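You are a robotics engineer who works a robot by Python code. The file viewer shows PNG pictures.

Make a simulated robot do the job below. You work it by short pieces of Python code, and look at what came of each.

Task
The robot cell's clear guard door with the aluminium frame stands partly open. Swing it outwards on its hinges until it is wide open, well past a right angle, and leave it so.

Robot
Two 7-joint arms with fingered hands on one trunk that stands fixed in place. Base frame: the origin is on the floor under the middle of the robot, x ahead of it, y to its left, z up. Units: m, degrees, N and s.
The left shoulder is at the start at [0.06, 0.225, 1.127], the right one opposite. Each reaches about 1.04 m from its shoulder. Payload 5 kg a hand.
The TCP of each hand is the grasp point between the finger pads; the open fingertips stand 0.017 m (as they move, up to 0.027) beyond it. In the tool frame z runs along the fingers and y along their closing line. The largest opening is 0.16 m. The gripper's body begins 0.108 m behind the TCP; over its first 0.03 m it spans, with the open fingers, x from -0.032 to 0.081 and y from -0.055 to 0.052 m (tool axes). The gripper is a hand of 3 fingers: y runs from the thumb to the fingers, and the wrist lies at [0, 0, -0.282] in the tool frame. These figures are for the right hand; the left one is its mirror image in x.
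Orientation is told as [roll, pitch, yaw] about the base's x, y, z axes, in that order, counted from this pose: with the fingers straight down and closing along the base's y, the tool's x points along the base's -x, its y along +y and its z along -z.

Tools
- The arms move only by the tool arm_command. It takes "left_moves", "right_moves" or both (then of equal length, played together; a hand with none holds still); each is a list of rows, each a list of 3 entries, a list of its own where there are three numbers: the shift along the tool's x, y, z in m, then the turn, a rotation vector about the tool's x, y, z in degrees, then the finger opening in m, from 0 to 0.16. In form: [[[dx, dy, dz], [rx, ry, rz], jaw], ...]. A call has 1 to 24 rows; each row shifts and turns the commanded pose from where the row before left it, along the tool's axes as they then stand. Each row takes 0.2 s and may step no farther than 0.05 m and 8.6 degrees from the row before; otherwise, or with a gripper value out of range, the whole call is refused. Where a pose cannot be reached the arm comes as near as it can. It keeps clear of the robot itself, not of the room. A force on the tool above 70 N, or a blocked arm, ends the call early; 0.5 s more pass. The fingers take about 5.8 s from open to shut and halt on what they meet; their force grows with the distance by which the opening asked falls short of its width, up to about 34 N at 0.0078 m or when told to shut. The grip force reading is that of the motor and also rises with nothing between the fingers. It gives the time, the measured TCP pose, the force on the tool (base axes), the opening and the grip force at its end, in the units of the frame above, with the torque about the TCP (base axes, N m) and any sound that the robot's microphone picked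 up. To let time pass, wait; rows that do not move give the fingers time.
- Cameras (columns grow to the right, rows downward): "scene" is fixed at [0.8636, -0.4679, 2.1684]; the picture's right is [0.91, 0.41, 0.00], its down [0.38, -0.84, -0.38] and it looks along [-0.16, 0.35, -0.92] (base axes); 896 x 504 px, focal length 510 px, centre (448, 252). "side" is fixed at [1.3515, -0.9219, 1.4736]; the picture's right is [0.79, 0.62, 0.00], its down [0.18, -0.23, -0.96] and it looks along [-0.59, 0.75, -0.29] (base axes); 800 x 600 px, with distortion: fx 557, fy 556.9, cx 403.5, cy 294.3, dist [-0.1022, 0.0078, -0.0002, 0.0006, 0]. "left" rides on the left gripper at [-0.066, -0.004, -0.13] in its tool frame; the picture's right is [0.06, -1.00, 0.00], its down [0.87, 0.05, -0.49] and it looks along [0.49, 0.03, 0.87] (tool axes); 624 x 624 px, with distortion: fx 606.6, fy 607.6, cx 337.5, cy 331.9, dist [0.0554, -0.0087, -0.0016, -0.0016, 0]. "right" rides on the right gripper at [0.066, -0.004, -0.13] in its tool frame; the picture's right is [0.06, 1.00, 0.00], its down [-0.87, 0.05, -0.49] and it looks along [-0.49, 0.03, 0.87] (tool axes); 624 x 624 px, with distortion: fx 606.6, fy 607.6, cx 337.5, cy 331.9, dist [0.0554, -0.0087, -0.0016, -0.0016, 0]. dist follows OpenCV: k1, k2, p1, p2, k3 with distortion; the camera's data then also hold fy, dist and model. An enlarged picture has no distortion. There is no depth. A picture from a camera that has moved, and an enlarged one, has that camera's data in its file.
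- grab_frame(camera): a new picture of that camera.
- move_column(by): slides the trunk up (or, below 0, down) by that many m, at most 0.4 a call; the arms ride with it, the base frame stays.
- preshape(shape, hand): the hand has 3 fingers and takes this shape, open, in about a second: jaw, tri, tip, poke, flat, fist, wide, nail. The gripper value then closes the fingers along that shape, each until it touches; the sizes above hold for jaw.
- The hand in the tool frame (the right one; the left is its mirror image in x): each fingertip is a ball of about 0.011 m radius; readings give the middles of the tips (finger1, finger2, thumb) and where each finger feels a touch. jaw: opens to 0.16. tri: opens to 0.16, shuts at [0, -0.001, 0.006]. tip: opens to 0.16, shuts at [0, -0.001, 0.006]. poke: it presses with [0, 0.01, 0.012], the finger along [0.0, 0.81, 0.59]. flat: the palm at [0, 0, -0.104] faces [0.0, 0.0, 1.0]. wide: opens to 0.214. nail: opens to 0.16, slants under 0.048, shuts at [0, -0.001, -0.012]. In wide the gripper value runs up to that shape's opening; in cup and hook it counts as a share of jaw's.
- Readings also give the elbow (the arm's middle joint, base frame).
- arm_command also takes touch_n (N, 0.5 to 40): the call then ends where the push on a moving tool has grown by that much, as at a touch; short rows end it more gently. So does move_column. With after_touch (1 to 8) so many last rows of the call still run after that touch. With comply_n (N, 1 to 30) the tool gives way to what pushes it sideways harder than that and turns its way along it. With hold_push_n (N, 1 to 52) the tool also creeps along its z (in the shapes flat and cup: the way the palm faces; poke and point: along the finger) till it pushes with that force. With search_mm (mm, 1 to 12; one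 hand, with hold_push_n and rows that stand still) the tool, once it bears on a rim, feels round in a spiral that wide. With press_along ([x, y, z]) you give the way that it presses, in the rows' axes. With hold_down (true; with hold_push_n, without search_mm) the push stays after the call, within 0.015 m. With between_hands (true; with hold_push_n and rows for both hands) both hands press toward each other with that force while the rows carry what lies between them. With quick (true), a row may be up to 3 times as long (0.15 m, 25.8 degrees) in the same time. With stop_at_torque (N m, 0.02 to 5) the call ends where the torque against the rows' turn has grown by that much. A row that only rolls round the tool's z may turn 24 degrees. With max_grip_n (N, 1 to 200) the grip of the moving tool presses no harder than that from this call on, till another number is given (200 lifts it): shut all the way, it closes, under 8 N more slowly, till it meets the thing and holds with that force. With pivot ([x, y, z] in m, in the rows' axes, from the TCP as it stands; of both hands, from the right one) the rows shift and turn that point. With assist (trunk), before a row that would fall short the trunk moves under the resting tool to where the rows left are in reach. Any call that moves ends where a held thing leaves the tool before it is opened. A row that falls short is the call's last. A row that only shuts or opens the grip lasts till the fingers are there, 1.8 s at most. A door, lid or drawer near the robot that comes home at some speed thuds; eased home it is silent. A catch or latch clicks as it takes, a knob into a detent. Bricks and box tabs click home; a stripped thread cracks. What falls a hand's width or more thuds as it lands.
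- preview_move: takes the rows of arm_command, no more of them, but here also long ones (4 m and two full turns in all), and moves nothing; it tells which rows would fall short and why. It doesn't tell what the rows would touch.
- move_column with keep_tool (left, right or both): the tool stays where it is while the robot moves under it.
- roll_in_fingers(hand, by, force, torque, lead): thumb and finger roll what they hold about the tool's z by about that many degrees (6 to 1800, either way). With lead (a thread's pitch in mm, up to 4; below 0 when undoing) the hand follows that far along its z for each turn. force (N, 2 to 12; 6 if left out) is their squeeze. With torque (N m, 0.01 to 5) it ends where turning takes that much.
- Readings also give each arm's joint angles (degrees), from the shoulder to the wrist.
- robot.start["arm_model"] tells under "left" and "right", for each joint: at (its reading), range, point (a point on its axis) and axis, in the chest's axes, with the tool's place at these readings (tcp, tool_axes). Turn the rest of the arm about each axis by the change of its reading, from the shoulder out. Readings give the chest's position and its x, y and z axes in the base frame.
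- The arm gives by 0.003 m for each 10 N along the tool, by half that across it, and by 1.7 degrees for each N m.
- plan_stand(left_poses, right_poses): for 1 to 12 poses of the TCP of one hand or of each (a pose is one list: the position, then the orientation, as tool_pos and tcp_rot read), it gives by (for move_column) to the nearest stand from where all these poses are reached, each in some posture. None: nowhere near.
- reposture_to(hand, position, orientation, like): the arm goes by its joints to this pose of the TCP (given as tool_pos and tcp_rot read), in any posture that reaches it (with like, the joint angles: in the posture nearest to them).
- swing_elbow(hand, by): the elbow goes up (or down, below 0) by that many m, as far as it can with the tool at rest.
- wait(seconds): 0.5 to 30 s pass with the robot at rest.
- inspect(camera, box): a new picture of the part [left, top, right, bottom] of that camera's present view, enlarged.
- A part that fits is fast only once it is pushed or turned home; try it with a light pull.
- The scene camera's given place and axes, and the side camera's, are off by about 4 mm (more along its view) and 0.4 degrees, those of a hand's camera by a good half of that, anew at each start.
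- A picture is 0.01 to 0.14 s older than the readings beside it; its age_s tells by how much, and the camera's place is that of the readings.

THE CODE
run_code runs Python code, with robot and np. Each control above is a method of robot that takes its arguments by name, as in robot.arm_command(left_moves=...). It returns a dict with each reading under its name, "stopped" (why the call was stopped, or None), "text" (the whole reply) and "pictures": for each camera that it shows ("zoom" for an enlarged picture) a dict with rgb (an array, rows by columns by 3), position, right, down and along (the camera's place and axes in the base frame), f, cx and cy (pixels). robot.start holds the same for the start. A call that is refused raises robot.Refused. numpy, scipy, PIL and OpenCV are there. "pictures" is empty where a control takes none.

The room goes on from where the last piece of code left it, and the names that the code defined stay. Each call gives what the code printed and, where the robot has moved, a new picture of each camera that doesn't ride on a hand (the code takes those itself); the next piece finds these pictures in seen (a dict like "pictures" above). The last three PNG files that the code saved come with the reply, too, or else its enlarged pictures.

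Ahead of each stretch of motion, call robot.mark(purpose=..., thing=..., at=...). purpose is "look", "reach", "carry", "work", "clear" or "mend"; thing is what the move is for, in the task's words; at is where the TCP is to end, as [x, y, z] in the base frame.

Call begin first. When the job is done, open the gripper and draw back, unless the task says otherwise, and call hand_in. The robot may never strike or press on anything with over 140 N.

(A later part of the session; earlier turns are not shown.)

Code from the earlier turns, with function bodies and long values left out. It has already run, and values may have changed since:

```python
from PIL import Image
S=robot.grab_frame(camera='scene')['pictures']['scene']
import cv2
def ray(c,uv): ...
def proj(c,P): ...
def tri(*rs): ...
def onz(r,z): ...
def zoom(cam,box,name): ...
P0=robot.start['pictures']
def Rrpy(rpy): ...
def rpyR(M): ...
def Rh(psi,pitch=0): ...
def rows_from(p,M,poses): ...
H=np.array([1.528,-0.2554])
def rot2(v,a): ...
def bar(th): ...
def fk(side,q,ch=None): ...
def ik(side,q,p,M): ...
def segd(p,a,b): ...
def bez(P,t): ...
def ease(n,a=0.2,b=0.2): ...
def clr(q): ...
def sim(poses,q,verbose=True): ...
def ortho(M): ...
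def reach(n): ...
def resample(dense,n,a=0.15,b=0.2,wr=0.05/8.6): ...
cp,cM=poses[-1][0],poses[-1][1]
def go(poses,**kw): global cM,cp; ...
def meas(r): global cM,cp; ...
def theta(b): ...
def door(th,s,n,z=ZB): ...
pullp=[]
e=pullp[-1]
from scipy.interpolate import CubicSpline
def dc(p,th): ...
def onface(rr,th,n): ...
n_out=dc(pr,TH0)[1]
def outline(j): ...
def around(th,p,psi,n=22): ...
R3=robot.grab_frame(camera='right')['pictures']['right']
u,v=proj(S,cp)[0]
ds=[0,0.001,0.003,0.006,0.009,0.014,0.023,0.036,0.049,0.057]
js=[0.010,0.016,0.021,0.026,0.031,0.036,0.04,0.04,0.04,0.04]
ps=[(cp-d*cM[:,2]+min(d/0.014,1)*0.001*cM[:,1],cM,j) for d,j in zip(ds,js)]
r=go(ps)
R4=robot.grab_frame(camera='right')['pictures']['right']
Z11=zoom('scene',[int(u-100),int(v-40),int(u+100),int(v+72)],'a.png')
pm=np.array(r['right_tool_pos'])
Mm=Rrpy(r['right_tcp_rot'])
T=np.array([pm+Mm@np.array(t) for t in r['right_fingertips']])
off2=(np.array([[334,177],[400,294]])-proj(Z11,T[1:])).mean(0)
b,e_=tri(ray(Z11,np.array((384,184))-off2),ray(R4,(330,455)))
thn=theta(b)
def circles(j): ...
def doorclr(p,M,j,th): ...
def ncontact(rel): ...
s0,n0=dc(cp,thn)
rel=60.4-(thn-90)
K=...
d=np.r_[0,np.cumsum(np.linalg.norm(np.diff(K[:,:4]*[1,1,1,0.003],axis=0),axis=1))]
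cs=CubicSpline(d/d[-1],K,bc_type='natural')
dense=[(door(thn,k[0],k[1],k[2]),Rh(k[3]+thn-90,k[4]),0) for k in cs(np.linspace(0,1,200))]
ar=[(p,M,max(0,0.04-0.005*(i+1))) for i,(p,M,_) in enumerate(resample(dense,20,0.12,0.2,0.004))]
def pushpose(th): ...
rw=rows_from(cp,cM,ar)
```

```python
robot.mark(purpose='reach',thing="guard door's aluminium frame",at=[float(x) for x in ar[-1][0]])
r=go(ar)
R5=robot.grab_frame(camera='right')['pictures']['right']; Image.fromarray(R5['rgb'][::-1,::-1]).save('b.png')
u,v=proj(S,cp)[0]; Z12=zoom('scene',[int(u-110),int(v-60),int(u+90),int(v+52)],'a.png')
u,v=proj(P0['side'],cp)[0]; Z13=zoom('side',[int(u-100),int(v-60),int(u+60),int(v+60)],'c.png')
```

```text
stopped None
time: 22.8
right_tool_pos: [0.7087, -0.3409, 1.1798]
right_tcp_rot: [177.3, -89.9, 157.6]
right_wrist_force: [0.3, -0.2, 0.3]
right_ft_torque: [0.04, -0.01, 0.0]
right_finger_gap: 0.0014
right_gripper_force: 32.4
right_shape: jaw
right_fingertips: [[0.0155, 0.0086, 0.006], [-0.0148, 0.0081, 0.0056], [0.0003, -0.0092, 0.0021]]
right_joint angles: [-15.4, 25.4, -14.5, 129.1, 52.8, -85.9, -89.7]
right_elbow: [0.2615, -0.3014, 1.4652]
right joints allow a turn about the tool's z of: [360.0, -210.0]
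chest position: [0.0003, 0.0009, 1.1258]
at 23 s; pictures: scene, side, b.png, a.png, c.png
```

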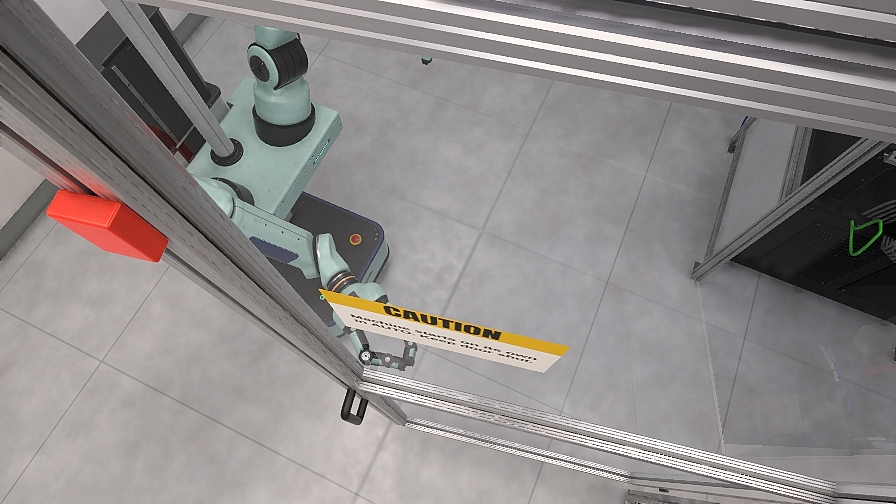

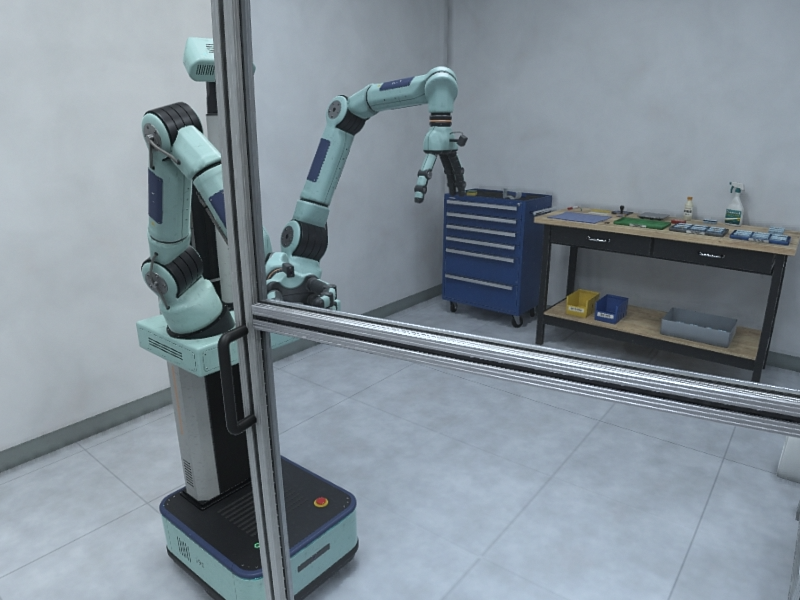

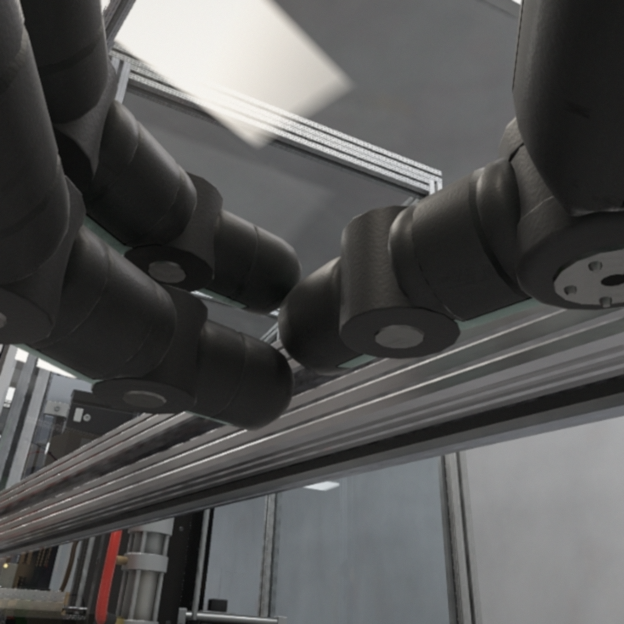

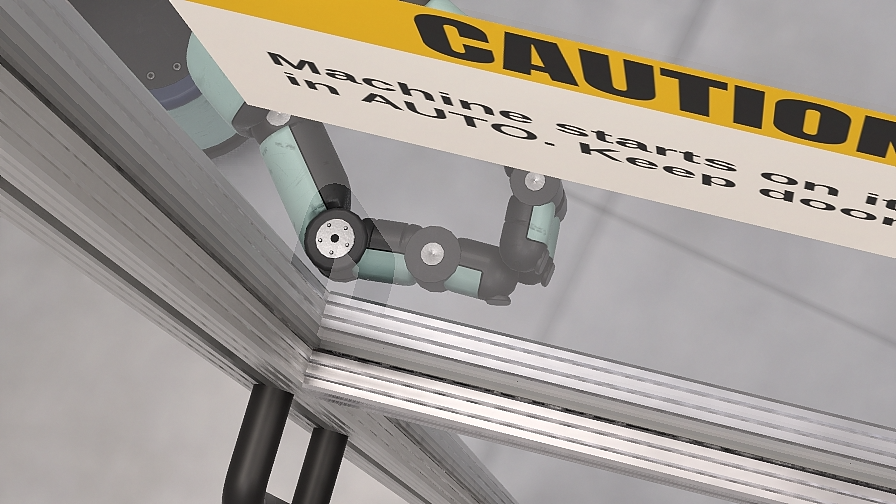

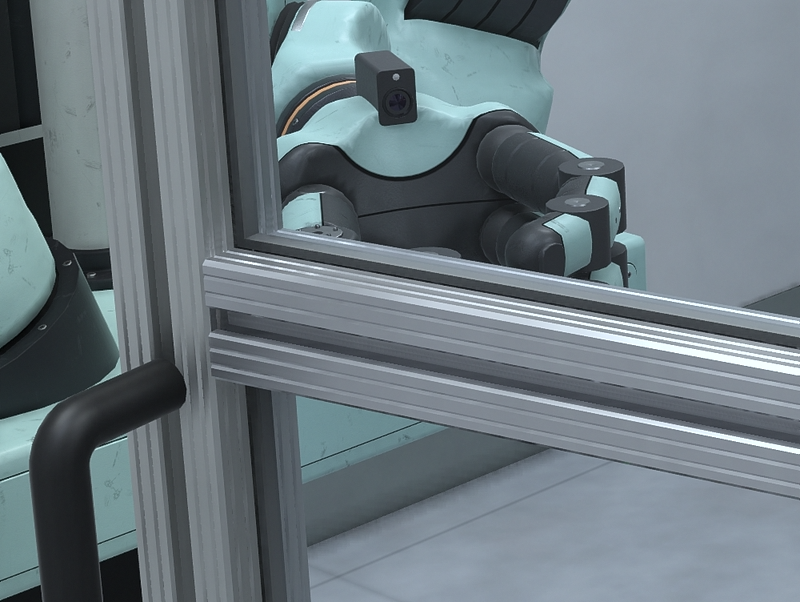

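```python
tha=thn-np.degrees(0.014/0.82)
pp=[pushpose(tha+(130-tha)*t) for t in ease(24,0.08,0.1)]
pv=robot.preview_move(right_moves=rows_from(cp,cM,pp))['text']; print(pv)
if pv.startswith('every'):
    robot.mark(purpose='work',thing="guard door",at=[float(x) for x in pp[-1][0]])
    r=go(pp,touch_n=15)
    pm=np.array(r['right_tool_pos']); v_=pm[:2]-H
    print('door angle',np.degrees(np.arctan2(-v_[0],v_[1])+np.arcsin(0.052/np.linalg.norm(v_))))
    R6=robot.grab_frame(camera='right')['pictures']['right']; Image.fromarray(R6['rgb'][::-1,::-1]).save('b.png')
```

```text
every row is in reach
right fingertips at the last pose, as now bent (base frame): [[0.87, -0.743, 1.166], [0.869, -0.742, 1.196], [0.861, -0.757, 1.181]]
stopped None
time: 41.0
right_tool_pos: [0.8628, -0.7478, 1.1808]
right_tcp_rot: [169.3, -89.8, 170.9]
right_wrist_force: [0.4, 0.0, 0.5]
right_ft_torque: [0.01, -0.01, -0.02]
right_finger_gap: 0.0001
right_gripper_force: 4.5
right_shape: jaw
right_fingertips: [[0.0146, 0.0054, 0.0044], [-0.0151, 0.0057, 0.005], [-0.0005, -0.0041, 0.0009]]
right_joint angles: [25.3, 46.1, -20.8, 61.3, -25.6, -38.9, -49.7]
right_elbow: [0.339, -0.4497, 1.3147]
right joints allow a turn about the tool's z of: [360.0, -220.0]
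chest position: [0.0003, 0.0008, 1.1258]
door angle 130.11222648529943
at 41 s; pictures: scene, side, b.png
```

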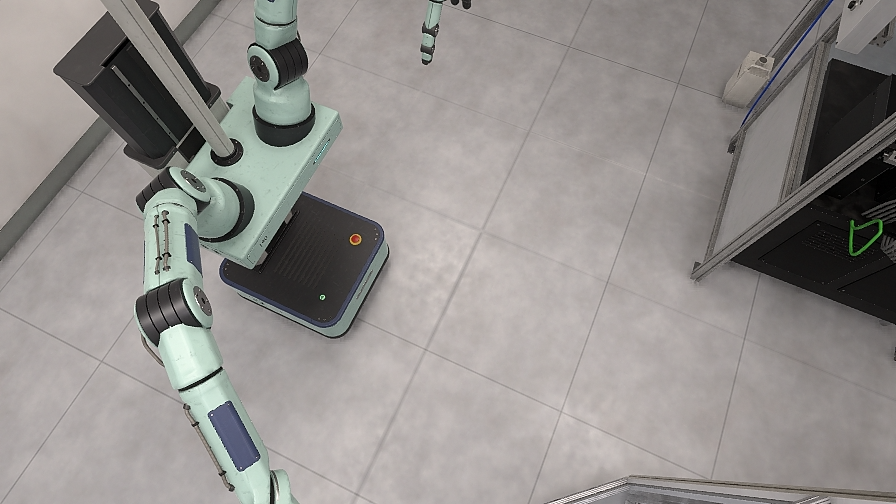

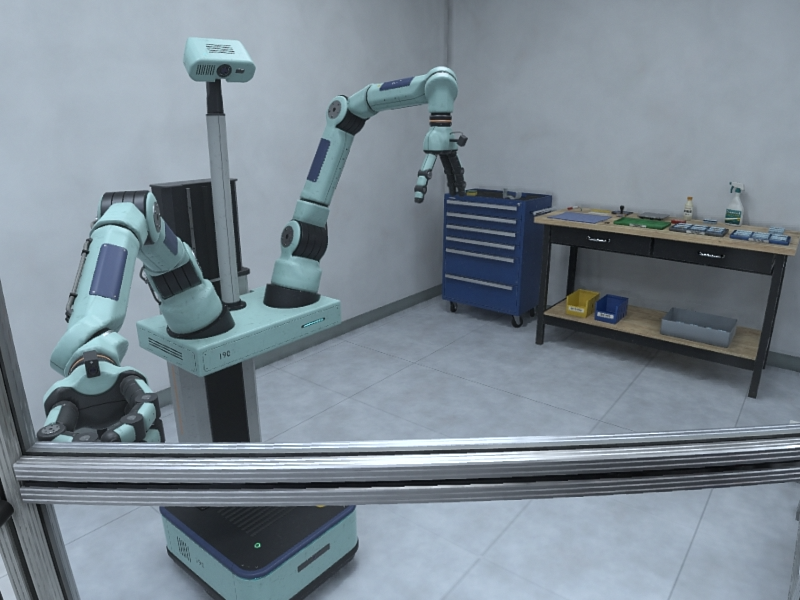

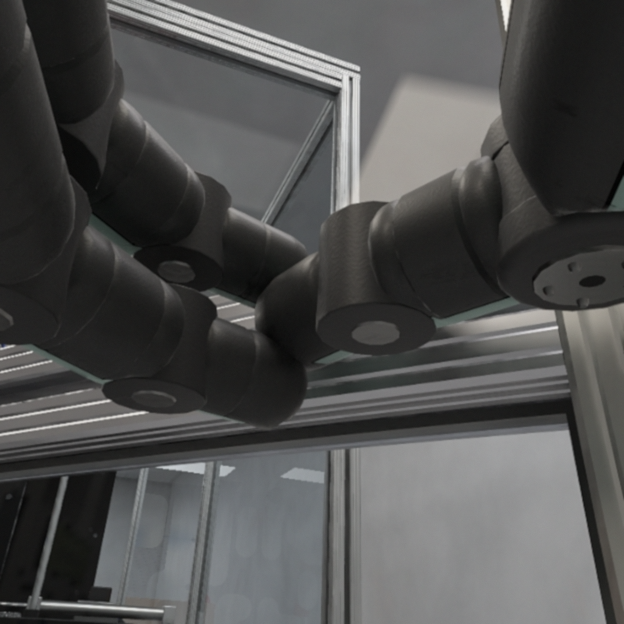

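```python
before=seen['side']['rgb'].copy()
endp=cp+0.2*np.array([np.cos(np.radians(130)),np.sin(np.radians(130)),0])
ps=[(cp+(endp-cp)*t,cM,0.0 if i<1 else 0.006*(i+1)) for i,t in enumerate(ease(16,0.2,0.35))]
pv=robot.preview_move(right_moves=rows_from(cp,cM,ps))['text']; print(pv)
if pv.startswith('every'):
    robot.mark(purpose='clear',thing="guard door",at=[float(x) for x in endp])
    r=go(ps)
    Z14=zoom('scene',[530,425,670,504],'a.png')
    R7=robot.grab_frame(camera='right')['pictures']['right']; Image.fromarray(R7['rgb'][::-1,::-1]).save('b.png')
    now=robot.grab_frame(camera='side')['pictures']['side']
    g_=lambda im:im[420:520,380:780].mean(2).astype(np.float32)
    print('rail shift px',cv2.phaseCorrelate(g_(before),g_(now['rgb'])))
    a_=onz(ray(now,(60,503)),1.159); b_=onz(ray(now,(760,484)),1.159); v_=a_-b_; print('door angle from rail',np.degrees(np.arctan2(-v_[0],v_[1])))
```

```text
every row is in reach
right fingertips at the last pose, as now bent (base frame): [[0.738, -0.592, 1.166], [0.739, -0.592, 1.196], [0.733, -0.6, 1.181]]
stopped None
time: 44.8
right_tool_pos: [0.7327, -0.5954, 1.1792]
right_tcp_rot: [170.4, -89.8, 169.9]
right_wrist_force: [-0.6, -0.5, -0.4]
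right_ft_torque: [-0.01, -0.02, 0.02]
right_finger_gap: 0.079
right_gripper_force: 0.1
right_shape: jaw
right_fingertips: [[0.0147, 0.0498, 0.0067], [-0.0149, 0.0502, 0.0063], [-0.0007, -0.0524, 0.0053]]
right_joint angles: [14.0, 23.6, -20.7, 110.8, 0.2, -62.4, -71.9]
right_elbow: [0.2456, -0.4048, 1.4404]
right joints allow a turn about the tool's z of: [360.0, -240.0]
chest position: [0.0004, 0.0008, 1.1262]
rail shift px ((0.09588051293860644, 0.040295230806648874), 0.9368466133594513)
door angle from rail 130.51330969428
at 45 s; pictures: scene, side, a.png, b.png
```

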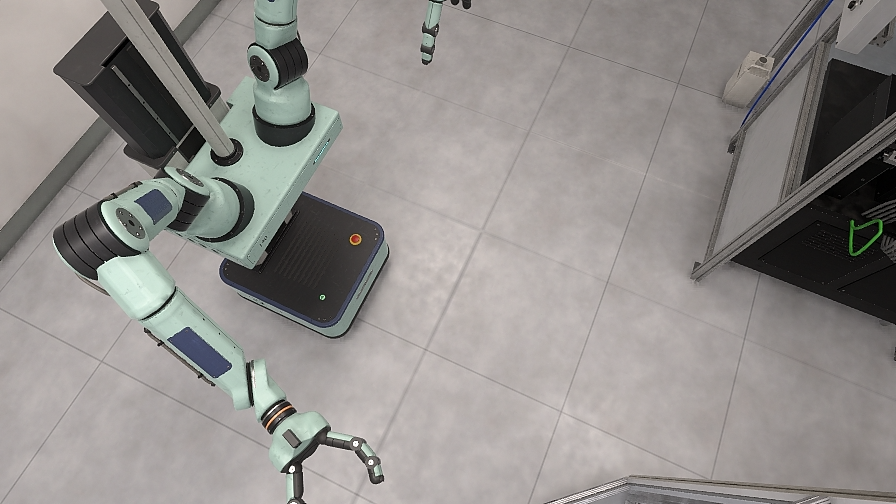

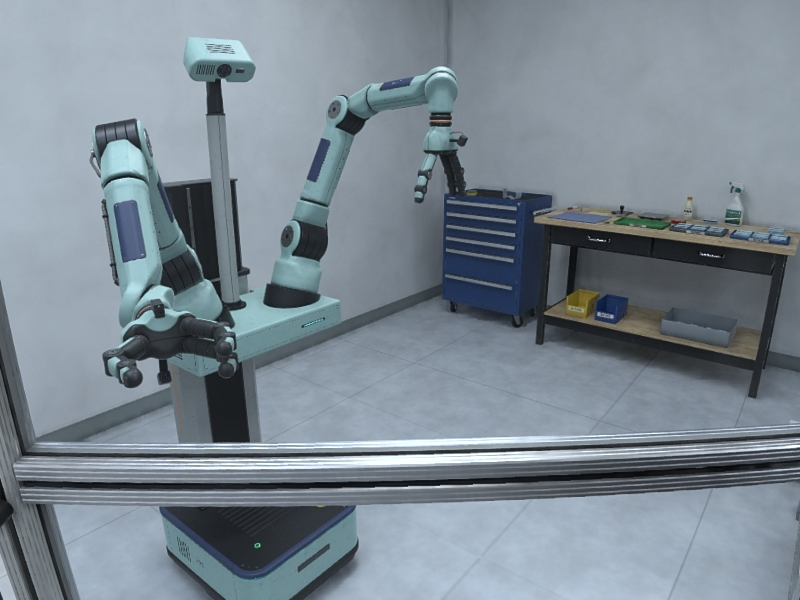

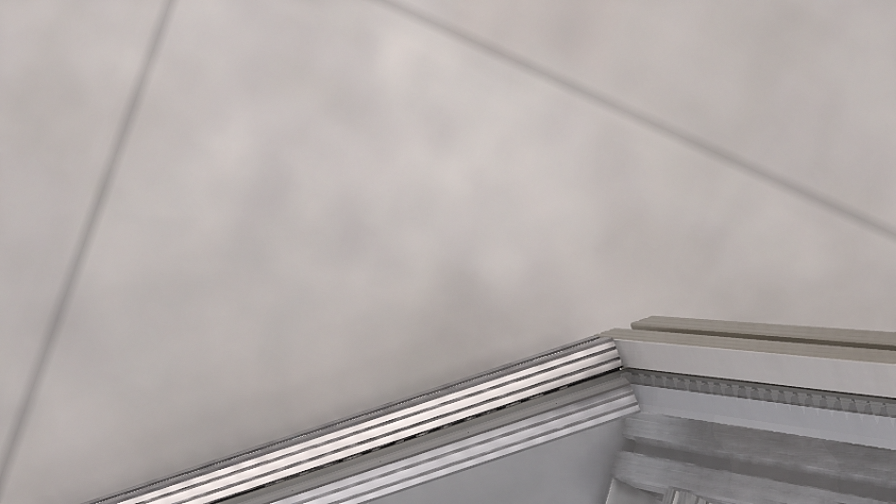

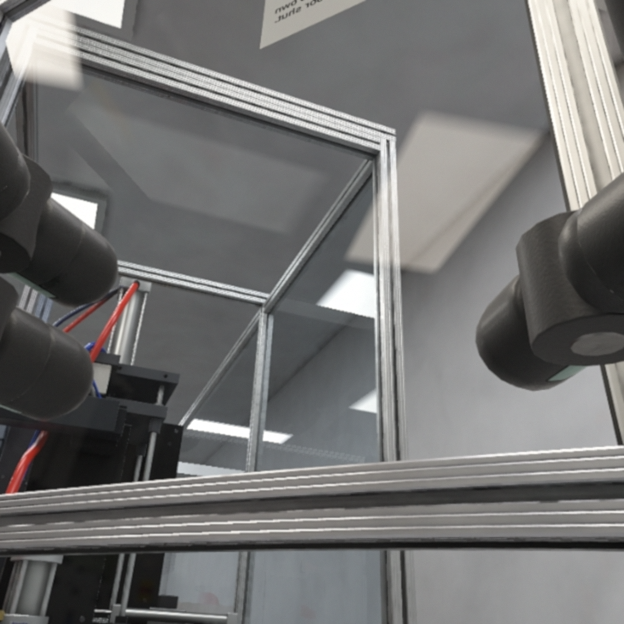

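Request:
hand_in()

```text
Handed in.
```

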